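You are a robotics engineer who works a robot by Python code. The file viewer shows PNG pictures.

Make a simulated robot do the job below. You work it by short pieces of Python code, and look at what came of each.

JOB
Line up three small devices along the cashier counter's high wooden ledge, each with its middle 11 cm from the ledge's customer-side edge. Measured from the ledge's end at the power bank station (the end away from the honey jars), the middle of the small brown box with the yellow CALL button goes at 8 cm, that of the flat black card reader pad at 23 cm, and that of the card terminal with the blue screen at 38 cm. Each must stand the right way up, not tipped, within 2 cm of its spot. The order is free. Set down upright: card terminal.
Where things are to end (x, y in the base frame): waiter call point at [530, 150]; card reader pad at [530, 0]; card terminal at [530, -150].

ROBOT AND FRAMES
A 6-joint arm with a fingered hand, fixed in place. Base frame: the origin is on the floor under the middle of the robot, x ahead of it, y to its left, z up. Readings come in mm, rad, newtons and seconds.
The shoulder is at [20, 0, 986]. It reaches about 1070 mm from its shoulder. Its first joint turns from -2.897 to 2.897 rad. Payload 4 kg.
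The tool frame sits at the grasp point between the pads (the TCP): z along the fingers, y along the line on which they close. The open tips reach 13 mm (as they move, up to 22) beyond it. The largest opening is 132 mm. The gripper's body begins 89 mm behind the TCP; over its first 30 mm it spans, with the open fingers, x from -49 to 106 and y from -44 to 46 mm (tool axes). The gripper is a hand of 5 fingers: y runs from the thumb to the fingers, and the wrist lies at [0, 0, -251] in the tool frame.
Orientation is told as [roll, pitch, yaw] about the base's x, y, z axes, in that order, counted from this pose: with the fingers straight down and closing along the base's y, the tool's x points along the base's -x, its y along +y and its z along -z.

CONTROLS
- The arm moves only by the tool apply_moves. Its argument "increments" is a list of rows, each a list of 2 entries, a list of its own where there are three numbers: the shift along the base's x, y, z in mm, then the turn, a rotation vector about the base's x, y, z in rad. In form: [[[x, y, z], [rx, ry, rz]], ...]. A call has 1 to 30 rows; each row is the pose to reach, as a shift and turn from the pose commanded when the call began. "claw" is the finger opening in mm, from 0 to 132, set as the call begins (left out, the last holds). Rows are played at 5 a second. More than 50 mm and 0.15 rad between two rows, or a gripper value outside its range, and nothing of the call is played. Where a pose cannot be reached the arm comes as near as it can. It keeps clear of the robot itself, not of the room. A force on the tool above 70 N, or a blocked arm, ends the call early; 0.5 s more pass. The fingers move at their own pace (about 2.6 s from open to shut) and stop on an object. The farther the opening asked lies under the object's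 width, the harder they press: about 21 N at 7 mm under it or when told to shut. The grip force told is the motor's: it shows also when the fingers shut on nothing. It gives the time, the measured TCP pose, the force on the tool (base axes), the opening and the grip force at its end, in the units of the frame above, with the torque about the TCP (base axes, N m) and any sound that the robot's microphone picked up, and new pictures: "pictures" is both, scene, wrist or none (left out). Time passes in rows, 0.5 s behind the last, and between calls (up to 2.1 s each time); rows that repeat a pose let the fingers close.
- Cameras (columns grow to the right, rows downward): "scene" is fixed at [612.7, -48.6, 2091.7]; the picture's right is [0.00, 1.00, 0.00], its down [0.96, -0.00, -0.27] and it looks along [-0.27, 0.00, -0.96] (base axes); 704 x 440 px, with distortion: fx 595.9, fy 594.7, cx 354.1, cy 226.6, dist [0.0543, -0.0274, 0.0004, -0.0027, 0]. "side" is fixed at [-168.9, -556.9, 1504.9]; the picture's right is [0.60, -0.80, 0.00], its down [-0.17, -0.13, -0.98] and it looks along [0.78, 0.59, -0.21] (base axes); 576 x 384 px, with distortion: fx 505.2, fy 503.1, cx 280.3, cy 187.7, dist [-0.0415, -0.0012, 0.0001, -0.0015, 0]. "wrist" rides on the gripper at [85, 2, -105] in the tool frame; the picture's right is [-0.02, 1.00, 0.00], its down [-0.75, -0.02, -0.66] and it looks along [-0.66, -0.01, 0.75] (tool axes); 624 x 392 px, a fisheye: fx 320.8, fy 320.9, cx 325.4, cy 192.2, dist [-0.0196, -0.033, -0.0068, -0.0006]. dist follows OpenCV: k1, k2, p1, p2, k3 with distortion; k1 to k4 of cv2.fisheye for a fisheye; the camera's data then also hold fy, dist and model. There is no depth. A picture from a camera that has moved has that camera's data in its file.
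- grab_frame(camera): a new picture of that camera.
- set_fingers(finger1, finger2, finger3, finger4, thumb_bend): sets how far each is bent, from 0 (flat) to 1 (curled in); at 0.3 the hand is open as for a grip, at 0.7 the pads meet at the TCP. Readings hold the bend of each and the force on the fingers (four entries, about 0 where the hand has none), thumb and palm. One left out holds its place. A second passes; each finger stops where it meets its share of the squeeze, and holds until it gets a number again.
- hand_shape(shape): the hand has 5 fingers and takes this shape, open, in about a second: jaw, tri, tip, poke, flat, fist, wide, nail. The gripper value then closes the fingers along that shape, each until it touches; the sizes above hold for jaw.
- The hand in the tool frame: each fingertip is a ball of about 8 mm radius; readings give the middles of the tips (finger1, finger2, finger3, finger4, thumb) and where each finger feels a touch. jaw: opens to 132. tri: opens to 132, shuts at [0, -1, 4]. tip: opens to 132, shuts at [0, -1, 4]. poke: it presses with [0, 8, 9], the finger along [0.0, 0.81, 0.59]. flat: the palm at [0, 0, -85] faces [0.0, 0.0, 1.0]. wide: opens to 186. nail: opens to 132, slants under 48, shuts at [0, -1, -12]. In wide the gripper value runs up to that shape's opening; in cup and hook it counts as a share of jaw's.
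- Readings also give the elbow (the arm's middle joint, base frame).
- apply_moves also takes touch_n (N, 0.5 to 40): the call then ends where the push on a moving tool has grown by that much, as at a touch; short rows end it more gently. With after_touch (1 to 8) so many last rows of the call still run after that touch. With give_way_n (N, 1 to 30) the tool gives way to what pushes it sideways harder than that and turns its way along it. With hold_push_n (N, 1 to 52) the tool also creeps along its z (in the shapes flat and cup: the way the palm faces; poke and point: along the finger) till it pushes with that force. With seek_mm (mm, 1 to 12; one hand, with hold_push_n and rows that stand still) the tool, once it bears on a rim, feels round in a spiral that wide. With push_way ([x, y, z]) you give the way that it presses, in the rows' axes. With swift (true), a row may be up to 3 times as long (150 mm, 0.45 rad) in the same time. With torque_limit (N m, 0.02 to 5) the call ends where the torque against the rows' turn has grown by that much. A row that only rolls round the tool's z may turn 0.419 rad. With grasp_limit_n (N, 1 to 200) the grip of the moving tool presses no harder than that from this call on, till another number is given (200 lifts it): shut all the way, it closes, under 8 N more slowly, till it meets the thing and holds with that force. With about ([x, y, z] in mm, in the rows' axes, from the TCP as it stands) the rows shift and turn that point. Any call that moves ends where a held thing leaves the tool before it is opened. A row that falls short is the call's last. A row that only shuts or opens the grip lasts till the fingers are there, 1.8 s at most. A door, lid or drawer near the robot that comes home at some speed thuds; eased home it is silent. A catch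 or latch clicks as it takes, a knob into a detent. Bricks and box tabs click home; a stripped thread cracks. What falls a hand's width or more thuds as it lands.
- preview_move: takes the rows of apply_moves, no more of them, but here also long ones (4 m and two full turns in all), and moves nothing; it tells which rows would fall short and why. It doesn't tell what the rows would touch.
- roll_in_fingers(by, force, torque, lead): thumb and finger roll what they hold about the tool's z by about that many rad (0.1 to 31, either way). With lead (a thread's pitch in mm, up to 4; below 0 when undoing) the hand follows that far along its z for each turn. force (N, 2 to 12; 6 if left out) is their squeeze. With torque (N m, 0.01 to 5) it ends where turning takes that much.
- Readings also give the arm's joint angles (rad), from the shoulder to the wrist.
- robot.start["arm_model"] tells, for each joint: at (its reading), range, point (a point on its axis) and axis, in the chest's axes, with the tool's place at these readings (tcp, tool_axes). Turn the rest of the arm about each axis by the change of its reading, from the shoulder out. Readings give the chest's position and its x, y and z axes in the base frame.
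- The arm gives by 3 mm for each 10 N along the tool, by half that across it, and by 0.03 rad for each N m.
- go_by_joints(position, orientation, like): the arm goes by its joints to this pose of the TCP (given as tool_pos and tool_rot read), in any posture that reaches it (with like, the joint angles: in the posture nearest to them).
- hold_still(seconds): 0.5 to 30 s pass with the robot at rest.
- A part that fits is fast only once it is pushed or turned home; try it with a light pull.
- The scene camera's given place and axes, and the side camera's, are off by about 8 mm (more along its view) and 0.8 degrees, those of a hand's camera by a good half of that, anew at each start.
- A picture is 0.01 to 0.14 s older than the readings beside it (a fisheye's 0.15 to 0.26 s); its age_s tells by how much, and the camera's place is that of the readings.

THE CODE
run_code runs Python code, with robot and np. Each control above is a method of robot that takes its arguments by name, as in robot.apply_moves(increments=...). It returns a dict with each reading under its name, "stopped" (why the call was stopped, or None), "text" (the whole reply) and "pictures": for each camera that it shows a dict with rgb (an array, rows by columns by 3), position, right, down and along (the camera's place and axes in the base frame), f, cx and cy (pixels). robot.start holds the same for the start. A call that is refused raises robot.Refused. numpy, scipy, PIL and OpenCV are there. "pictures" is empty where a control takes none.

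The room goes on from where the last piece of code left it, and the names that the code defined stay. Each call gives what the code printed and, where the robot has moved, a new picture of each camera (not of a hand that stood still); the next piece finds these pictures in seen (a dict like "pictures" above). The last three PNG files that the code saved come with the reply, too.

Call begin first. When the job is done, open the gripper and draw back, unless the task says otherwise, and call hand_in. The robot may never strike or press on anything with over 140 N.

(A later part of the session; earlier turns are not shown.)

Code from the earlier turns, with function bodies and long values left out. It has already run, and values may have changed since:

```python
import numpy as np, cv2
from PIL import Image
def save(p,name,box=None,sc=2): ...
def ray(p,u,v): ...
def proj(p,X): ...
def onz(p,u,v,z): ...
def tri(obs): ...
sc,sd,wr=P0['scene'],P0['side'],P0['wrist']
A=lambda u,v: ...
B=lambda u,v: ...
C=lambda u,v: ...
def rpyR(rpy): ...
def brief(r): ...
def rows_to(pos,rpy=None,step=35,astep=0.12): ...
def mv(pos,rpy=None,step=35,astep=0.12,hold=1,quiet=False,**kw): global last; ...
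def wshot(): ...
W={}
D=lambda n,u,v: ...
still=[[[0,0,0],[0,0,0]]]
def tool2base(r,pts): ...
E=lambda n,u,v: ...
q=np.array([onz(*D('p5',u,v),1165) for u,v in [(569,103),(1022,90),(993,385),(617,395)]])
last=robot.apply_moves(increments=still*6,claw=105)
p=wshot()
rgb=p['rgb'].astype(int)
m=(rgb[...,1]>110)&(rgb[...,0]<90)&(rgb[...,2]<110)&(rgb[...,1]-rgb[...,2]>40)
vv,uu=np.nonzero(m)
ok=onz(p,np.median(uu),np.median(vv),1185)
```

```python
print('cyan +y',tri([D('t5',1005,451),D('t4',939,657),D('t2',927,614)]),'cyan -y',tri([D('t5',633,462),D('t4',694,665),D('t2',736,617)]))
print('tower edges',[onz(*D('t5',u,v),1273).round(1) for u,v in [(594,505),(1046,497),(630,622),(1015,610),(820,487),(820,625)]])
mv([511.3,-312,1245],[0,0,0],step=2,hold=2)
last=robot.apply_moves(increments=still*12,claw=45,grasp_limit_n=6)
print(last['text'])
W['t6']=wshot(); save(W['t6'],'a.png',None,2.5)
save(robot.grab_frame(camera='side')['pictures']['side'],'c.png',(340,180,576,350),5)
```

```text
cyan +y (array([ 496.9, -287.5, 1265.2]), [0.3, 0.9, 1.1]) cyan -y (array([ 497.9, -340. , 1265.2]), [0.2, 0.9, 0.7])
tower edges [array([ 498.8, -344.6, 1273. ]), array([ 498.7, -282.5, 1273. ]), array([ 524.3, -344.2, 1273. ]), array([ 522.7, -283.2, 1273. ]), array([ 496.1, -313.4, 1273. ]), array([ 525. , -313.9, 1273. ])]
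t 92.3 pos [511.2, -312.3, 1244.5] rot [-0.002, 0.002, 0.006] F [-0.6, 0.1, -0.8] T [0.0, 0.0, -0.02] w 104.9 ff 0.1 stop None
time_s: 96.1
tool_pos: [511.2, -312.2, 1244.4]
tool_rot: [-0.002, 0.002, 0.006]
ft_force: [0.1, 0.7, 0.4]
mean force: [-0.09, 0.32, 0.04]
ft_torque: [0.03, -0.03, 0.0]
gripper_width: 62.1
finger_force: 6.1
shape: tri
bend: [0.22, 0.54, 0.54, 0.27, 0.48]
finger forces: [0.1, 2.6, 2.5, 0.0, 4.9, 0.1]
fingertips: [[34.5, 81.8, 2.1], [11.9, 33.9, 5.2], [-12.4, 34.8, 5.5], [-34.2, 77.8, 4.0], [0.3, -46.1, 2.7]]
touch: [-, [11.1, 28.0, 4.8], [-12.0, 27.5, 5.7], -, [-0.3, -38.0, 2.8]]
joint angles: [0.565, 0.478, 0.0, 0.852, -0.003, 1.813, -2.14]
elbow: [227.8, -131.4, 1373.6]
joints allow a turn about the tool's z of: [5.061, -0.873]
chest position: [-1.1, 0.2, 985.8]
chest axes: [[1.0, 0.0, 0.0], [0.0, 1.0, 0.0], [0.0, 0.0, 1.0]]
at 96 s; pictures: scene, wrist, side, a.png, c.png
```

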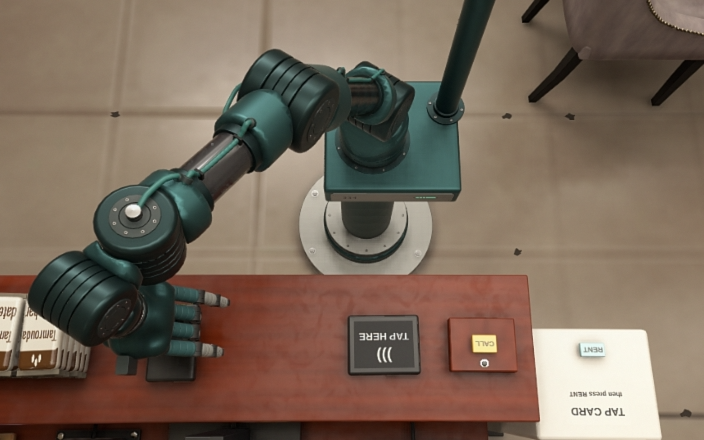

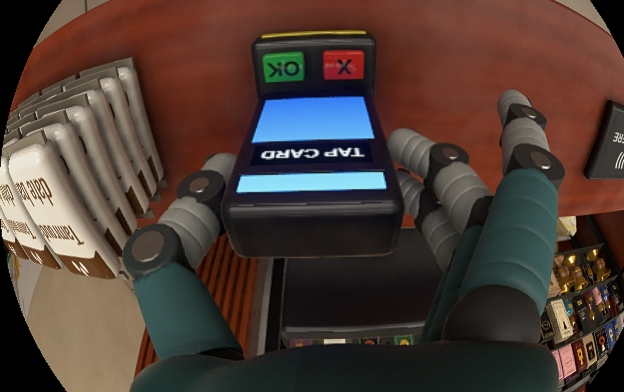

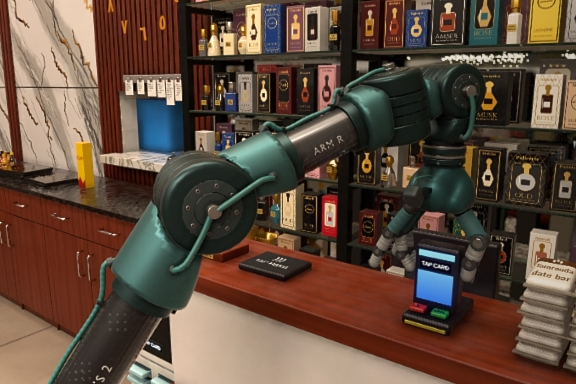

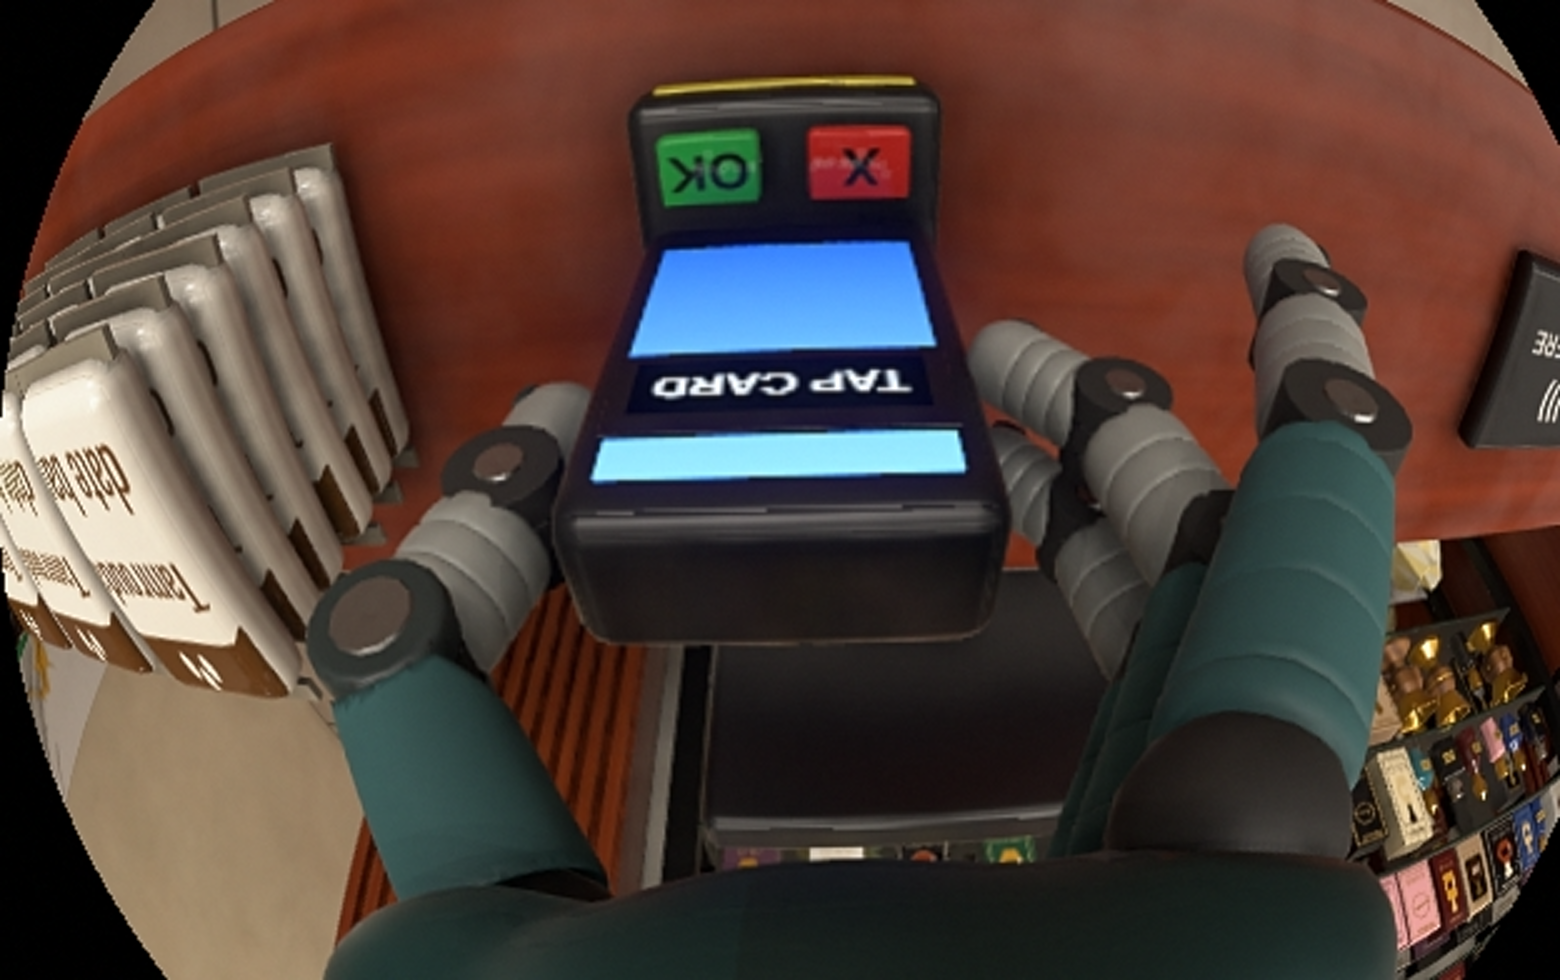

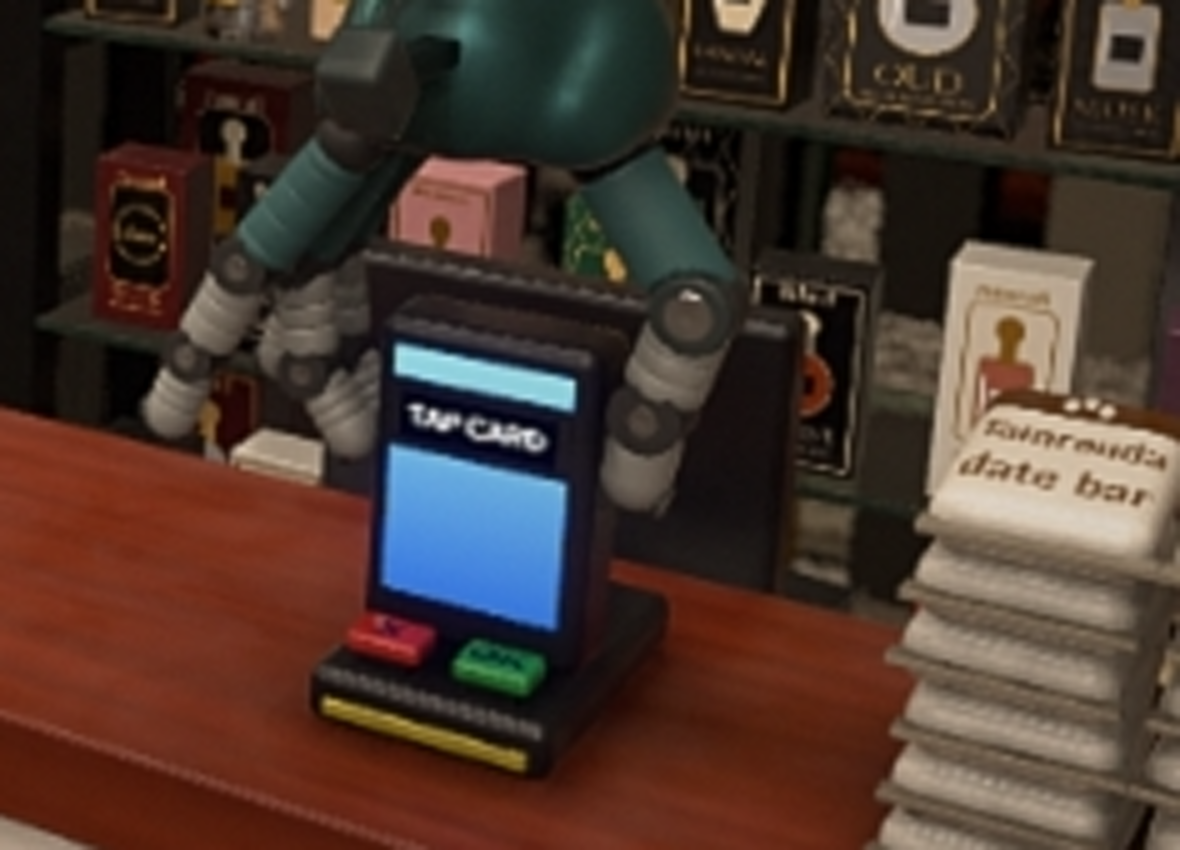

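```python
last=robot.apply_moves(increments=still*6,claw=45,grasp_limit_n=18)
brief(last);print(last['finger forces'],last.get('touch'),last.get('mean force'))
p0=last['tool_pos']
if min(last['finger forces'][1:3])>4:
    mv([p0[0],p0[1],p0[2]+13],None,step=2,hold=4)
    print(last['finger forces'],last.get('touch'),last.get('mean force'))
W['t7']=wshot(); save(W['t7'],'a.png',None,2.5)
save(robot.grab_frame(camera='side')['pictures']['side'],'c.png',(340,180,576,350),5)
```

```text
t 97.4 pos [511.2, -312.3, 1244.2] rot [0.0, 0.002, 0.006] F [0.5, -0.6, 0.4] T [0.08, 0.02, 0.0] w 60.0 ff 17.8 stop None
[0.0, 8.1, 8.3, 0.1, 16.9, 0.1] [None, [10.9, 27.8, 4.1], [-11.6, 27.8, 4.4], None, [0.1, -37.3, 3.1]] [-0.09, -0.25, 0.03]
t 99.7 pos [511.9, -313.5, 1256.3] rot [-0.002, 0.004, 0.006] F [0.9, -0.6, -4.4] T [0.03, 0.01, -0.01] w 60.0 ff 17.8 stop None
[0.1, 8.3, 8.0, 0.0, 16.4, 0.1] [None, [10.8, 27.5, 5.0], [-11.6, 27.6, 5.4], None, [0.2, -38.6, 3.0]] [-0.21, -0.01, -4.38]
at 100 s; pictures: scene, wrist, side, a.png, c.png
```

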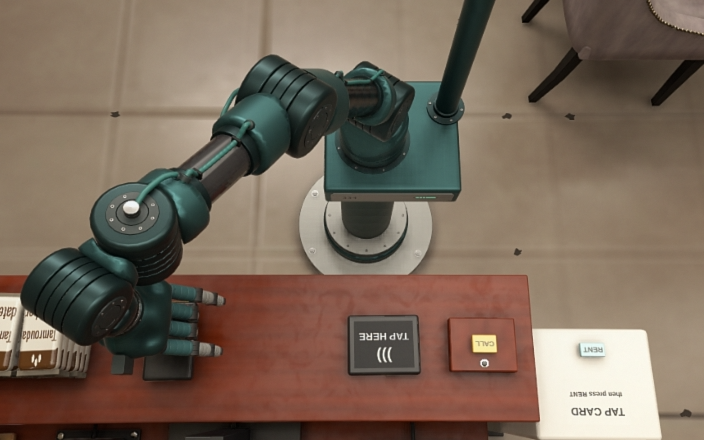

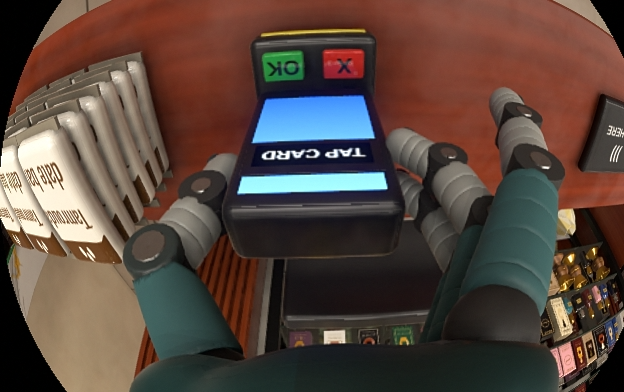

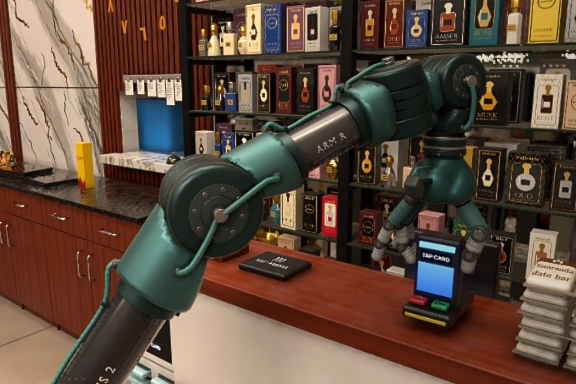

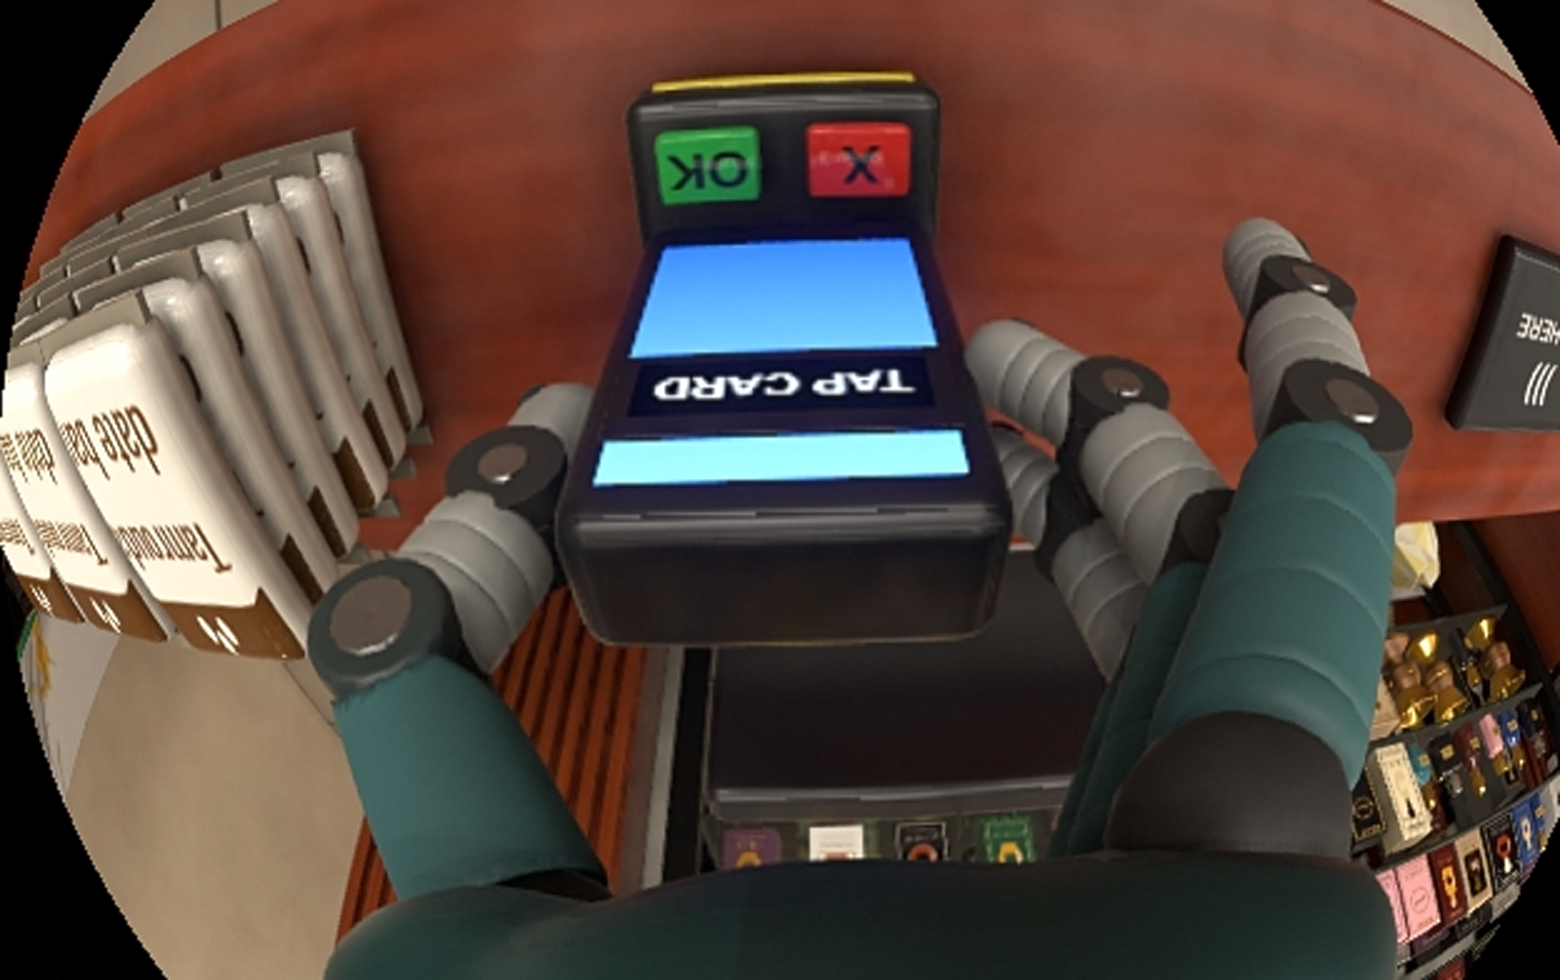

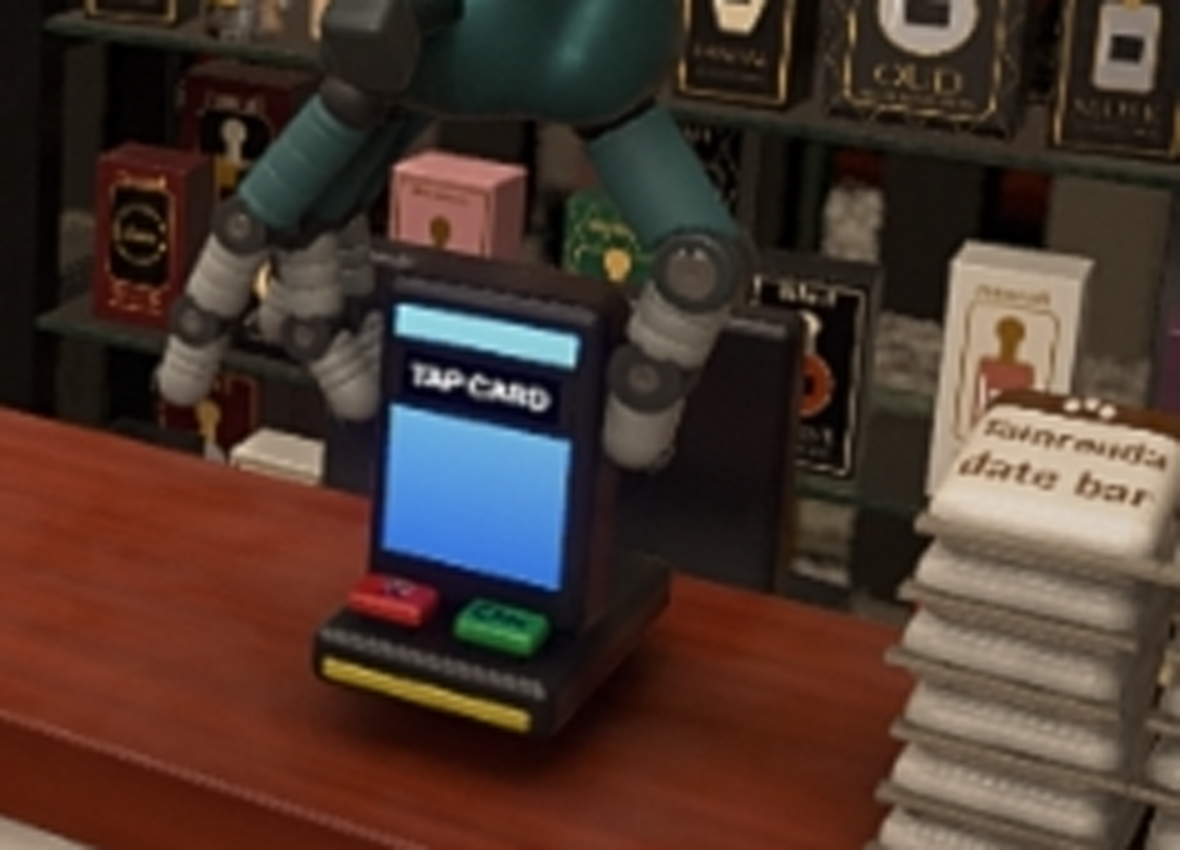

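```python
mv([517,-145,1257],[0,0,0],step=9,hold=3)
print(last['finger forces'],last.get('touch'),last.get('mean force'))
```

```text
t 104.2 pos [515.9, -143.6, 1258.1] rot [0.001, -0.004, -0.004] F [-0.5, 0.1, -4.4] T [0.0, 0.04, 0.01] w 60.0 ff 17.5 stop None
[0.1, 8.3, 8.3, 0.1, 16.6, 0.0] [None, [10.5, 27.7, 4.4], [-12.2, 27.4, 5.2], None, [-0.1, -37.2, 2.8]] [-0.32, 0.42, -4.11]
at 104 s; pictures: scene, wrist, side
```

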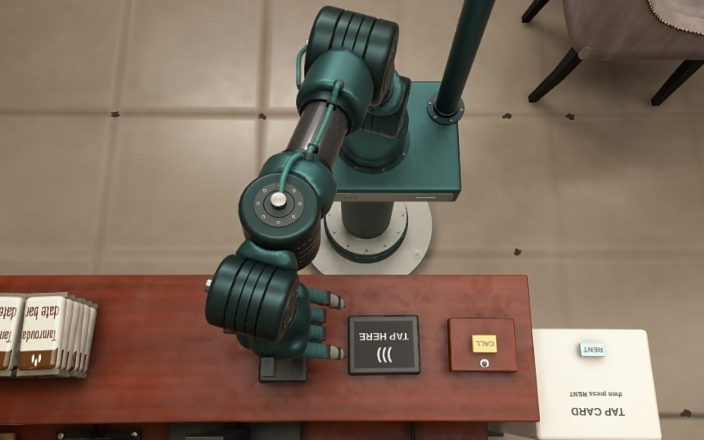

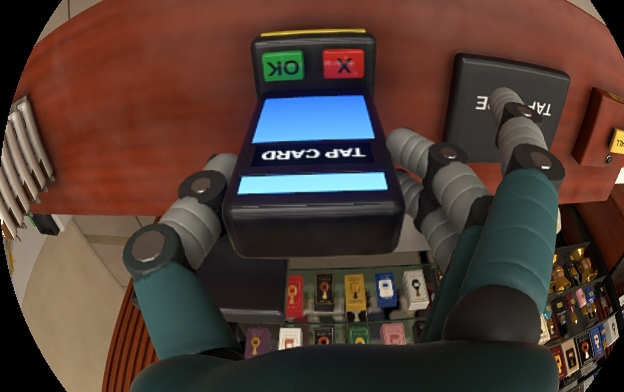

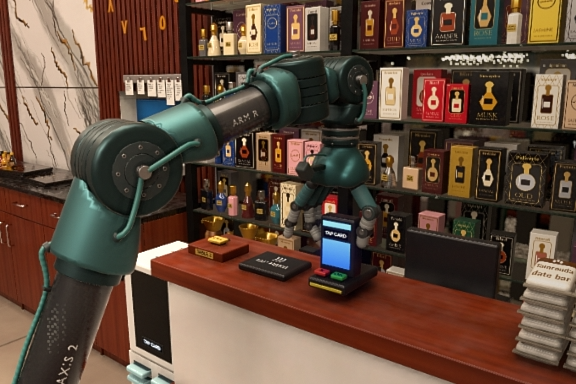

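```python
mv([517,-145,1240],[0,0,0],step=1.2,hold=0,touch_n=5.5)
r=robot.hold_still(seconds=0.6); last=r; brief(r)
if r['tool_pos'][2]<1247 and r['ft_force'][2]>-2:
    last=robot.apply_moves(increments=still*6,claw=72); brief(last)
    last=robot.apply_moves(increments=still*7,claw=120); brief(last); print(last['finger forces'])
```

```text
t 107.8 pos [516.6, -144.5, 1244.6] rot [0.002, -0.004, -0.004] F [0.6, -0.3, -2.7] T [0.09, 0.0, 0.04] w 60.1 ff 17.9 stop stopped in row 16: the force on the tool changed by as much as was asked; the commanded pose now lies on the row's line, as far along as the tool got
t 108.4 pos [516.6, -144.5, 1244.7] rot [0.002, -0.004, -0.004] F [0.3, -0.5, -2.3] T [0.09, -0.03, 0.03] w 60.1 ff 17.7 stop None
at 108 s; pictures: scene, wrist, side
```

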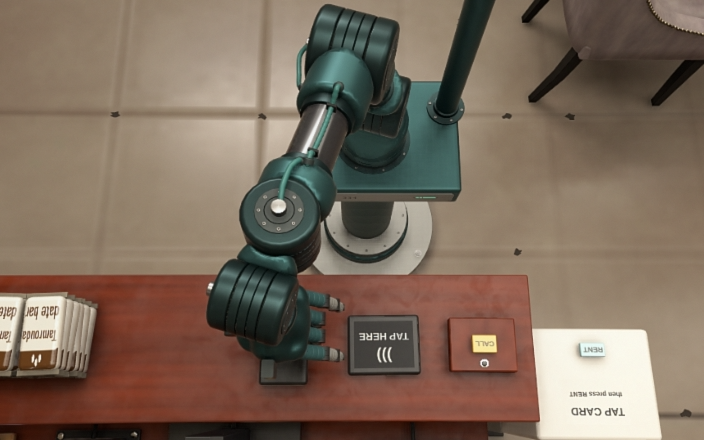

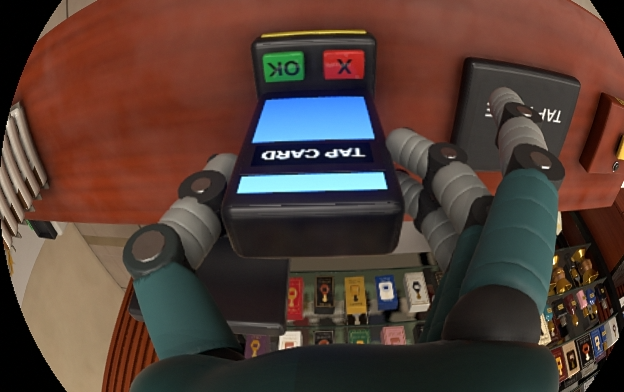

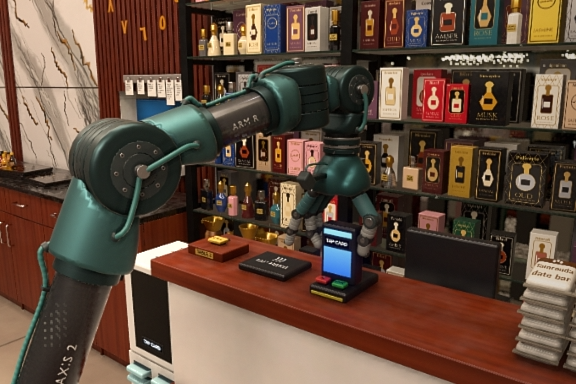

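```python
last=robot.apply_moves(increments=[[[0,0,-0.5],[0,0,0]]]+[[[0,0,-0.9],[0,0,0]]]*4); brief(last); print(last.get('mean force'))
if last['mean force'][2]>-2:
    last=robot.apply_moves(increments=still*6,claw=72); brief(last)
    last=robot.apply_moves(increments=still*7,claw=120); brief(last); print(last['finger forces'])
    if last['gripper_width']>110:
        mv([505,-147,1305],[0,0,0],step=10,hold=2)
        W['t8']=wshot()
        mv([420,-100,1310],[0,0,0],step=20,hold=2)
        W['t9']=wshot()
        save(W['t8'],'a.png',None,2.5);save(W['t9'],'b.png',None,2.5)
```

```text
t 109.5 pos [516.7, -144.5, 1244.5] rot [0.002, -0.004, -0.004] F [-0.3, -0.1, -1.0] T [0.09, -0.04, -0.01] w 60.1 ff 18.1 stop None
[0.48, -0.4, -0.78]
t 111.7 pos [517.6, -144.8, 1242.5] rot [-0.001, -0.004, -0.004] F [-0.7, -0.2, -0.2] T [0.0, -0.03, -0.02] w 72.6 ff 0.2 stop None
t 114.3 pos [517.6, -144.7, 1242.5] rot [-0.001, -0.004, -0.004] F [-0.2, -0.5, 0.3] T [-0.03, 0.0, -0.02] w 121.6 ff 0.1 stop None
[0.0, 0.1, 0.0, 0.0, 0.0, 0.0]
t 116.3 pos [502.3, -146.7, 1306.3] rot [-0.001, 0.004, 0.005] F [-0.2, -0.1, 0.7] T [0.01, 0.03, -0.01] w 121.6 ff 0.1 stop None
t 117.8 pos [422.5, -99.6, 1308.7] rot [-0.002, 0.003, 0.008] F [0.0, -0.1, -0.5] T [0.0, -0.01, 0.04] w 121.6 ff 0.0 stop None
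at 118 s; pictures: scene, wrist, side, a.png, b.png
```

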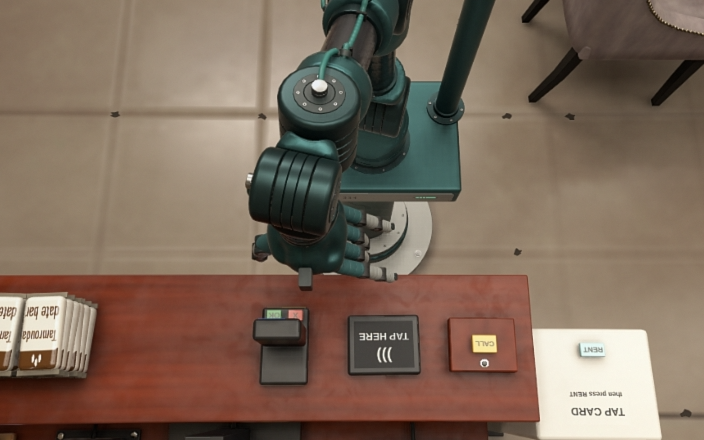

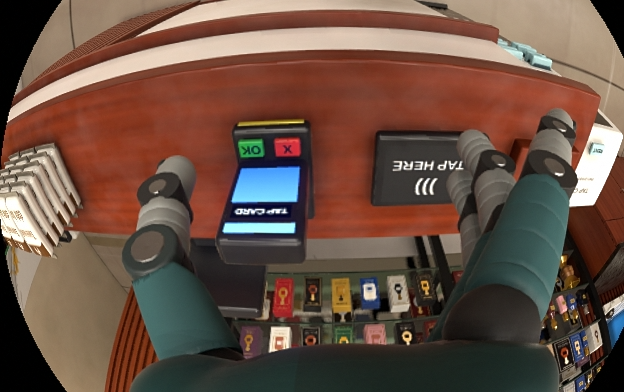

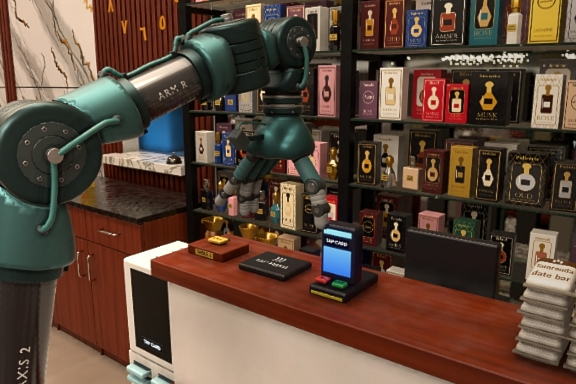

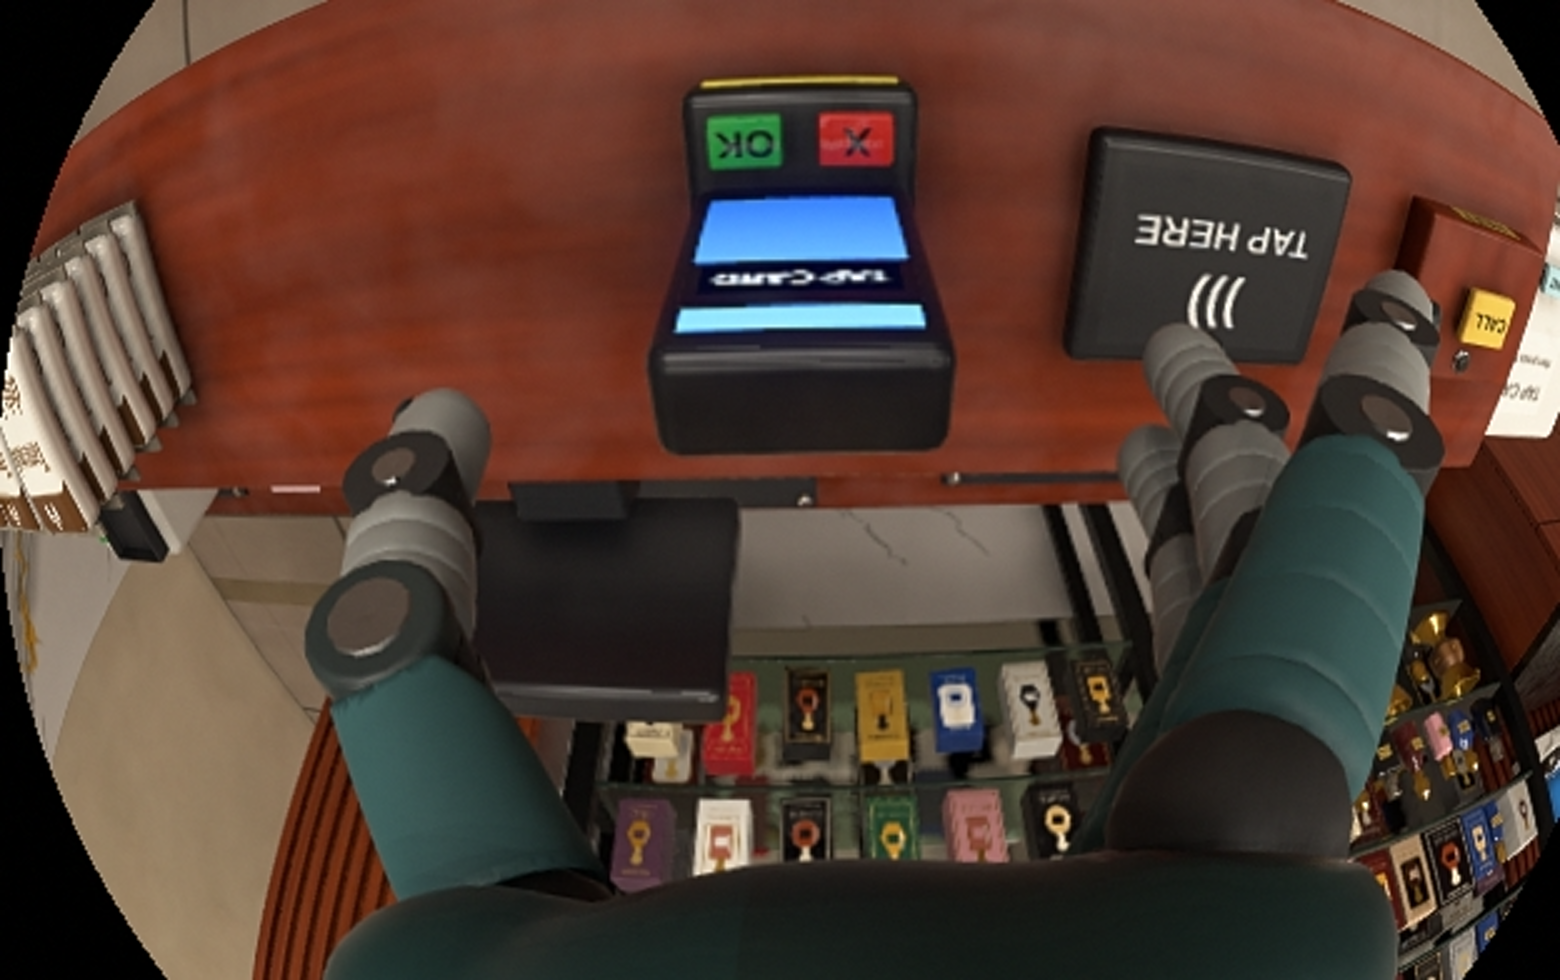

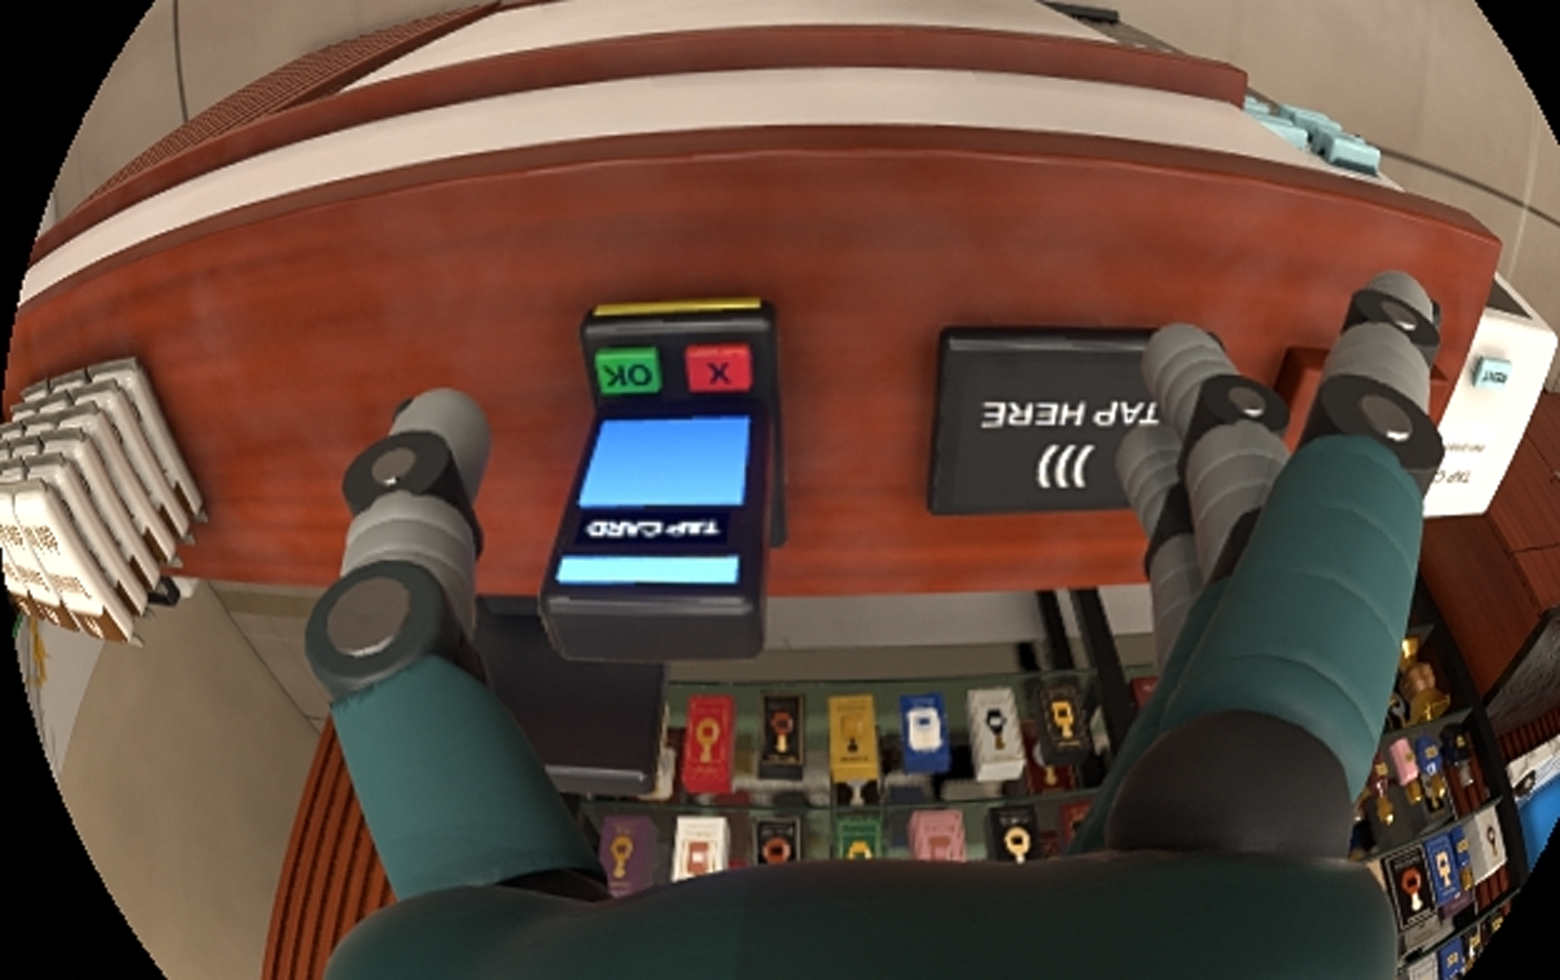

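```python
mv([330,-186,1345],[0,0,0],step=25,hold=2,claw=132)
last=robot.hand_shape(shape='jaw')
last=robot.hold_still(seconds=3); brief(last)
scF=robot.grab_frame(camera='scene')['pictures']['scene']; sdF=robot.grab_frame(camera='side')['pictures']['side']
print('X',tri([D('t8',856,141),D('t9',719,373)]),'OK',tri([D('t8',744,143),D('t9',628,376)]))
save(scF,'a.png',(0,220,704,440),2.5); save(sdF,'b.png',(100,190,576,384),3.5)
d=np.abs(scF['rgb'].astype(int)-sc['rgb'].astype(int)).max(2)
Image.fromarray(cv2.resize(np.clip(d*3,0,255).astype(np.uint8),None,fx=1.5,fy=1.5)).save('c.png')
```

```text
t 119.5 pos [330.2, -186.4, 1345.7] rot [0.0, -0.008, -0.002] F [-0.4, 0.6, -0.3] T [-0.01, 0.0, 0.03] w 131.7 ff 0.1 stop None
t 123.4 pos [330.5, -186.3, 1345.6] rot [-0.004, -0.005, -0.004] F [0.0, 0.2, 0.7] T [0.0, -0.02, -0.02] w 131.7 ff 0.0 stop None
X (array([ 486.8, -133.5, 1184.4]), [0.2, 0.2]) OK (array([ 486.5, -165.3, 1185.3]), [0.2, 0.2])
at 123 s; pictures: scene, wrist, side, a.png, b.png, c.png
```

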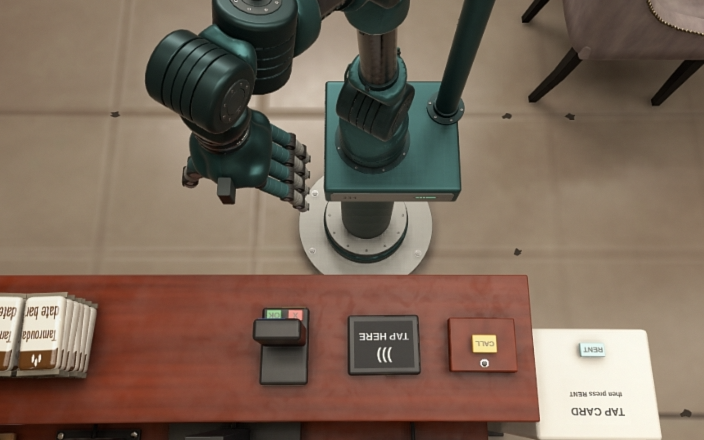

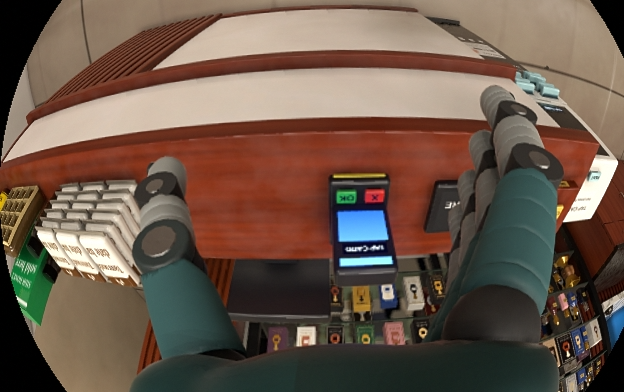

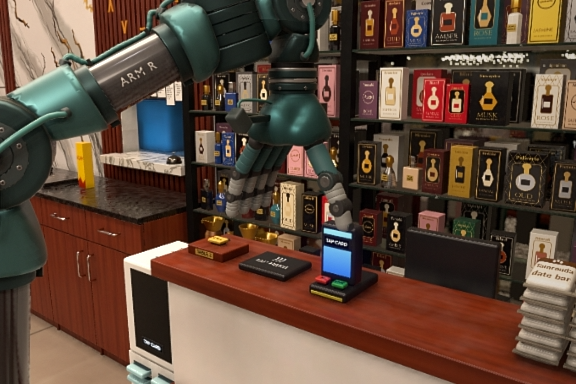

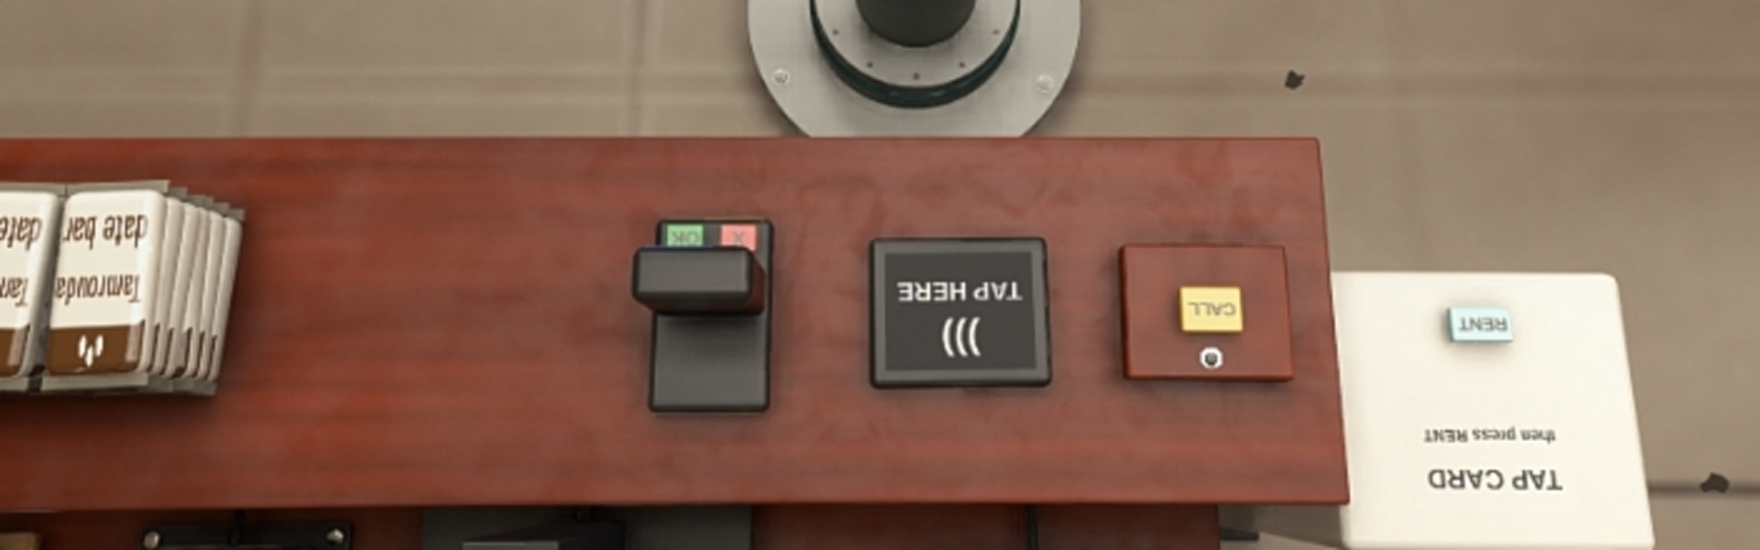

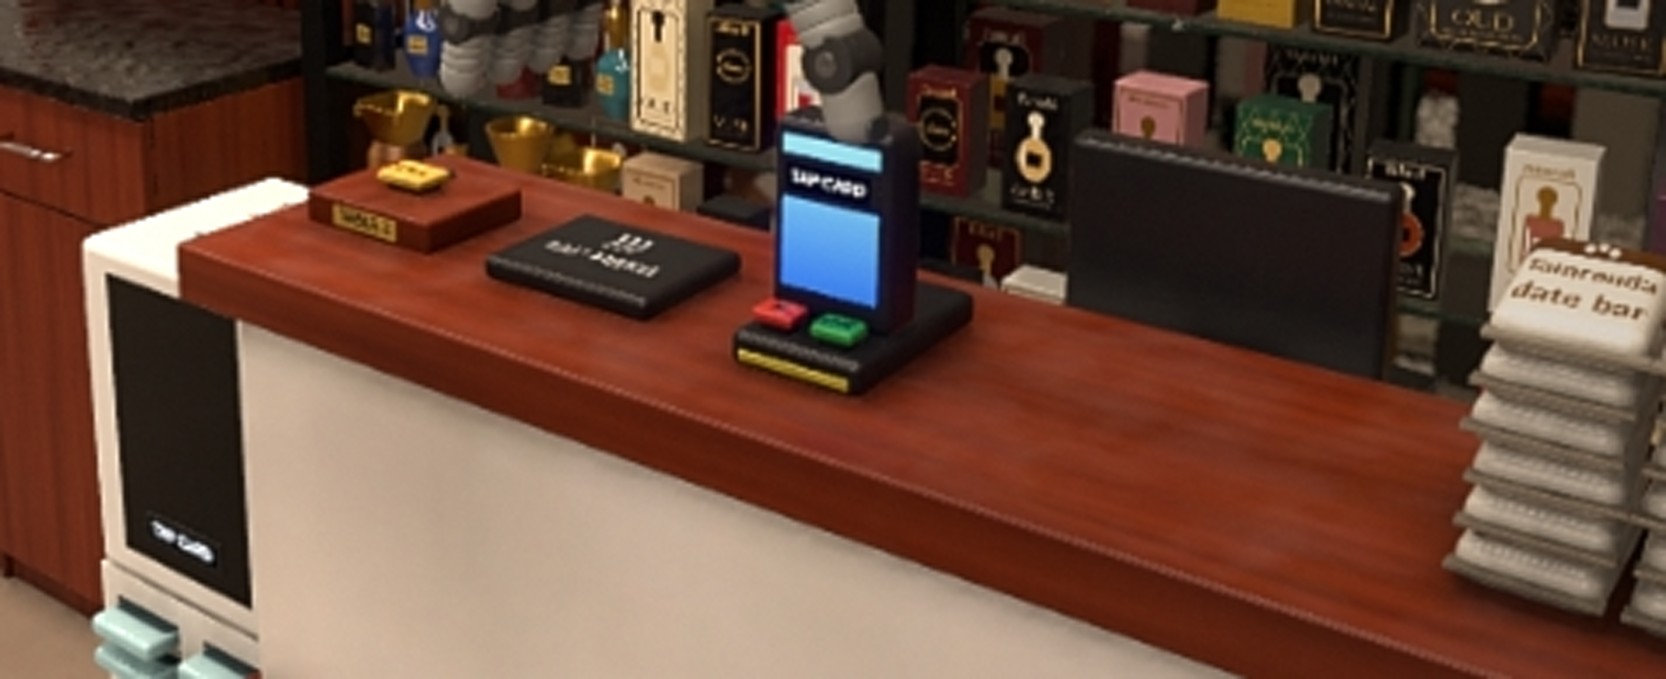

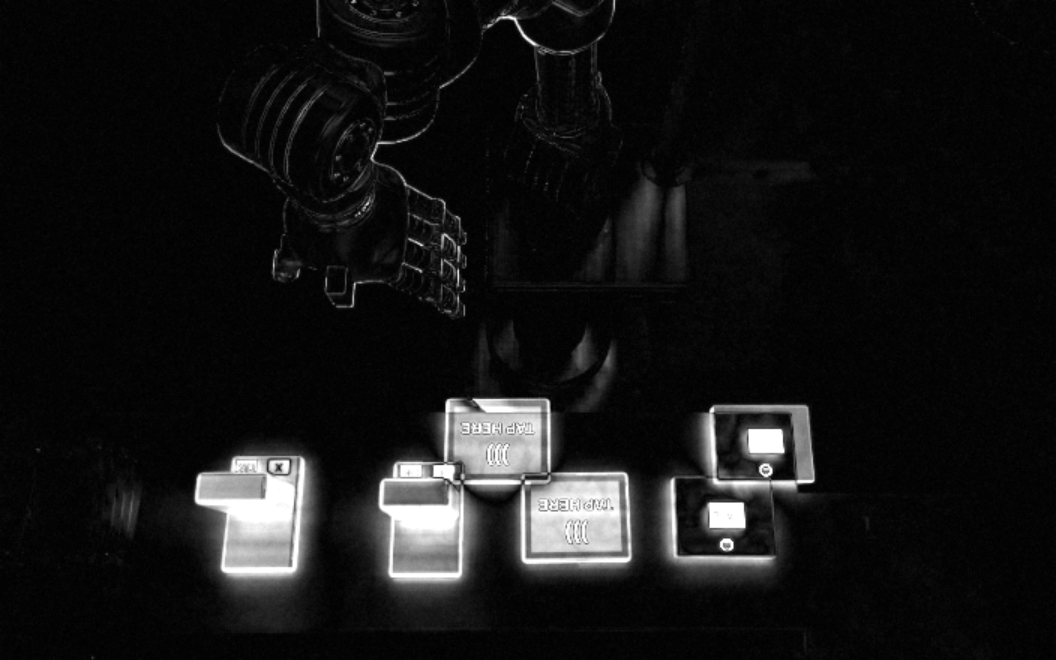

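```python
F=lambda u,v:(scF,(u+.5)/2.5-.5,(v+.5)/2.5-.5+220)
z0=1150
corner=onz(*F(1317,138),z0); e2=onz(*F(400,138),z0); far=onz(*F(1349,502),z0)
print(corner.round(1),e2.round(1),far.round(1))
ey=(e2-corner)/np.linalg.norm(e2-corner); ex=np.array([-ey[1],ey[0],0])
for n,pts,h in [('call box',[(1123,246),(1284,246),(1294,379),(1127,379)],19),('pad',[(870,238),(1046,238),(1053,387),(869,387)],11),('terminal',[(656,219),(774,219),(769,412),(648,412)],14)]:
    c=np.mean([onz(*F(u,v),z0+h) for u,v in pts],0)-corner
    print(n,'from edge',round(c@ex,1),'from end',round(c@ey,1))
```

```text
[ 432.5  227.6 1150. ] [ 431.  -357.5 1150. ] [ 653.1  228.2 1150. ]
call box from edge 110.9 from end 80.7
pad from edge 110.5 from end 230.6
terminal from edge 111.9 from end 381.9
at 123 s; pictures: none, as the robot has not moved
```

Request:
hand_in()

```text
Handed in.
```

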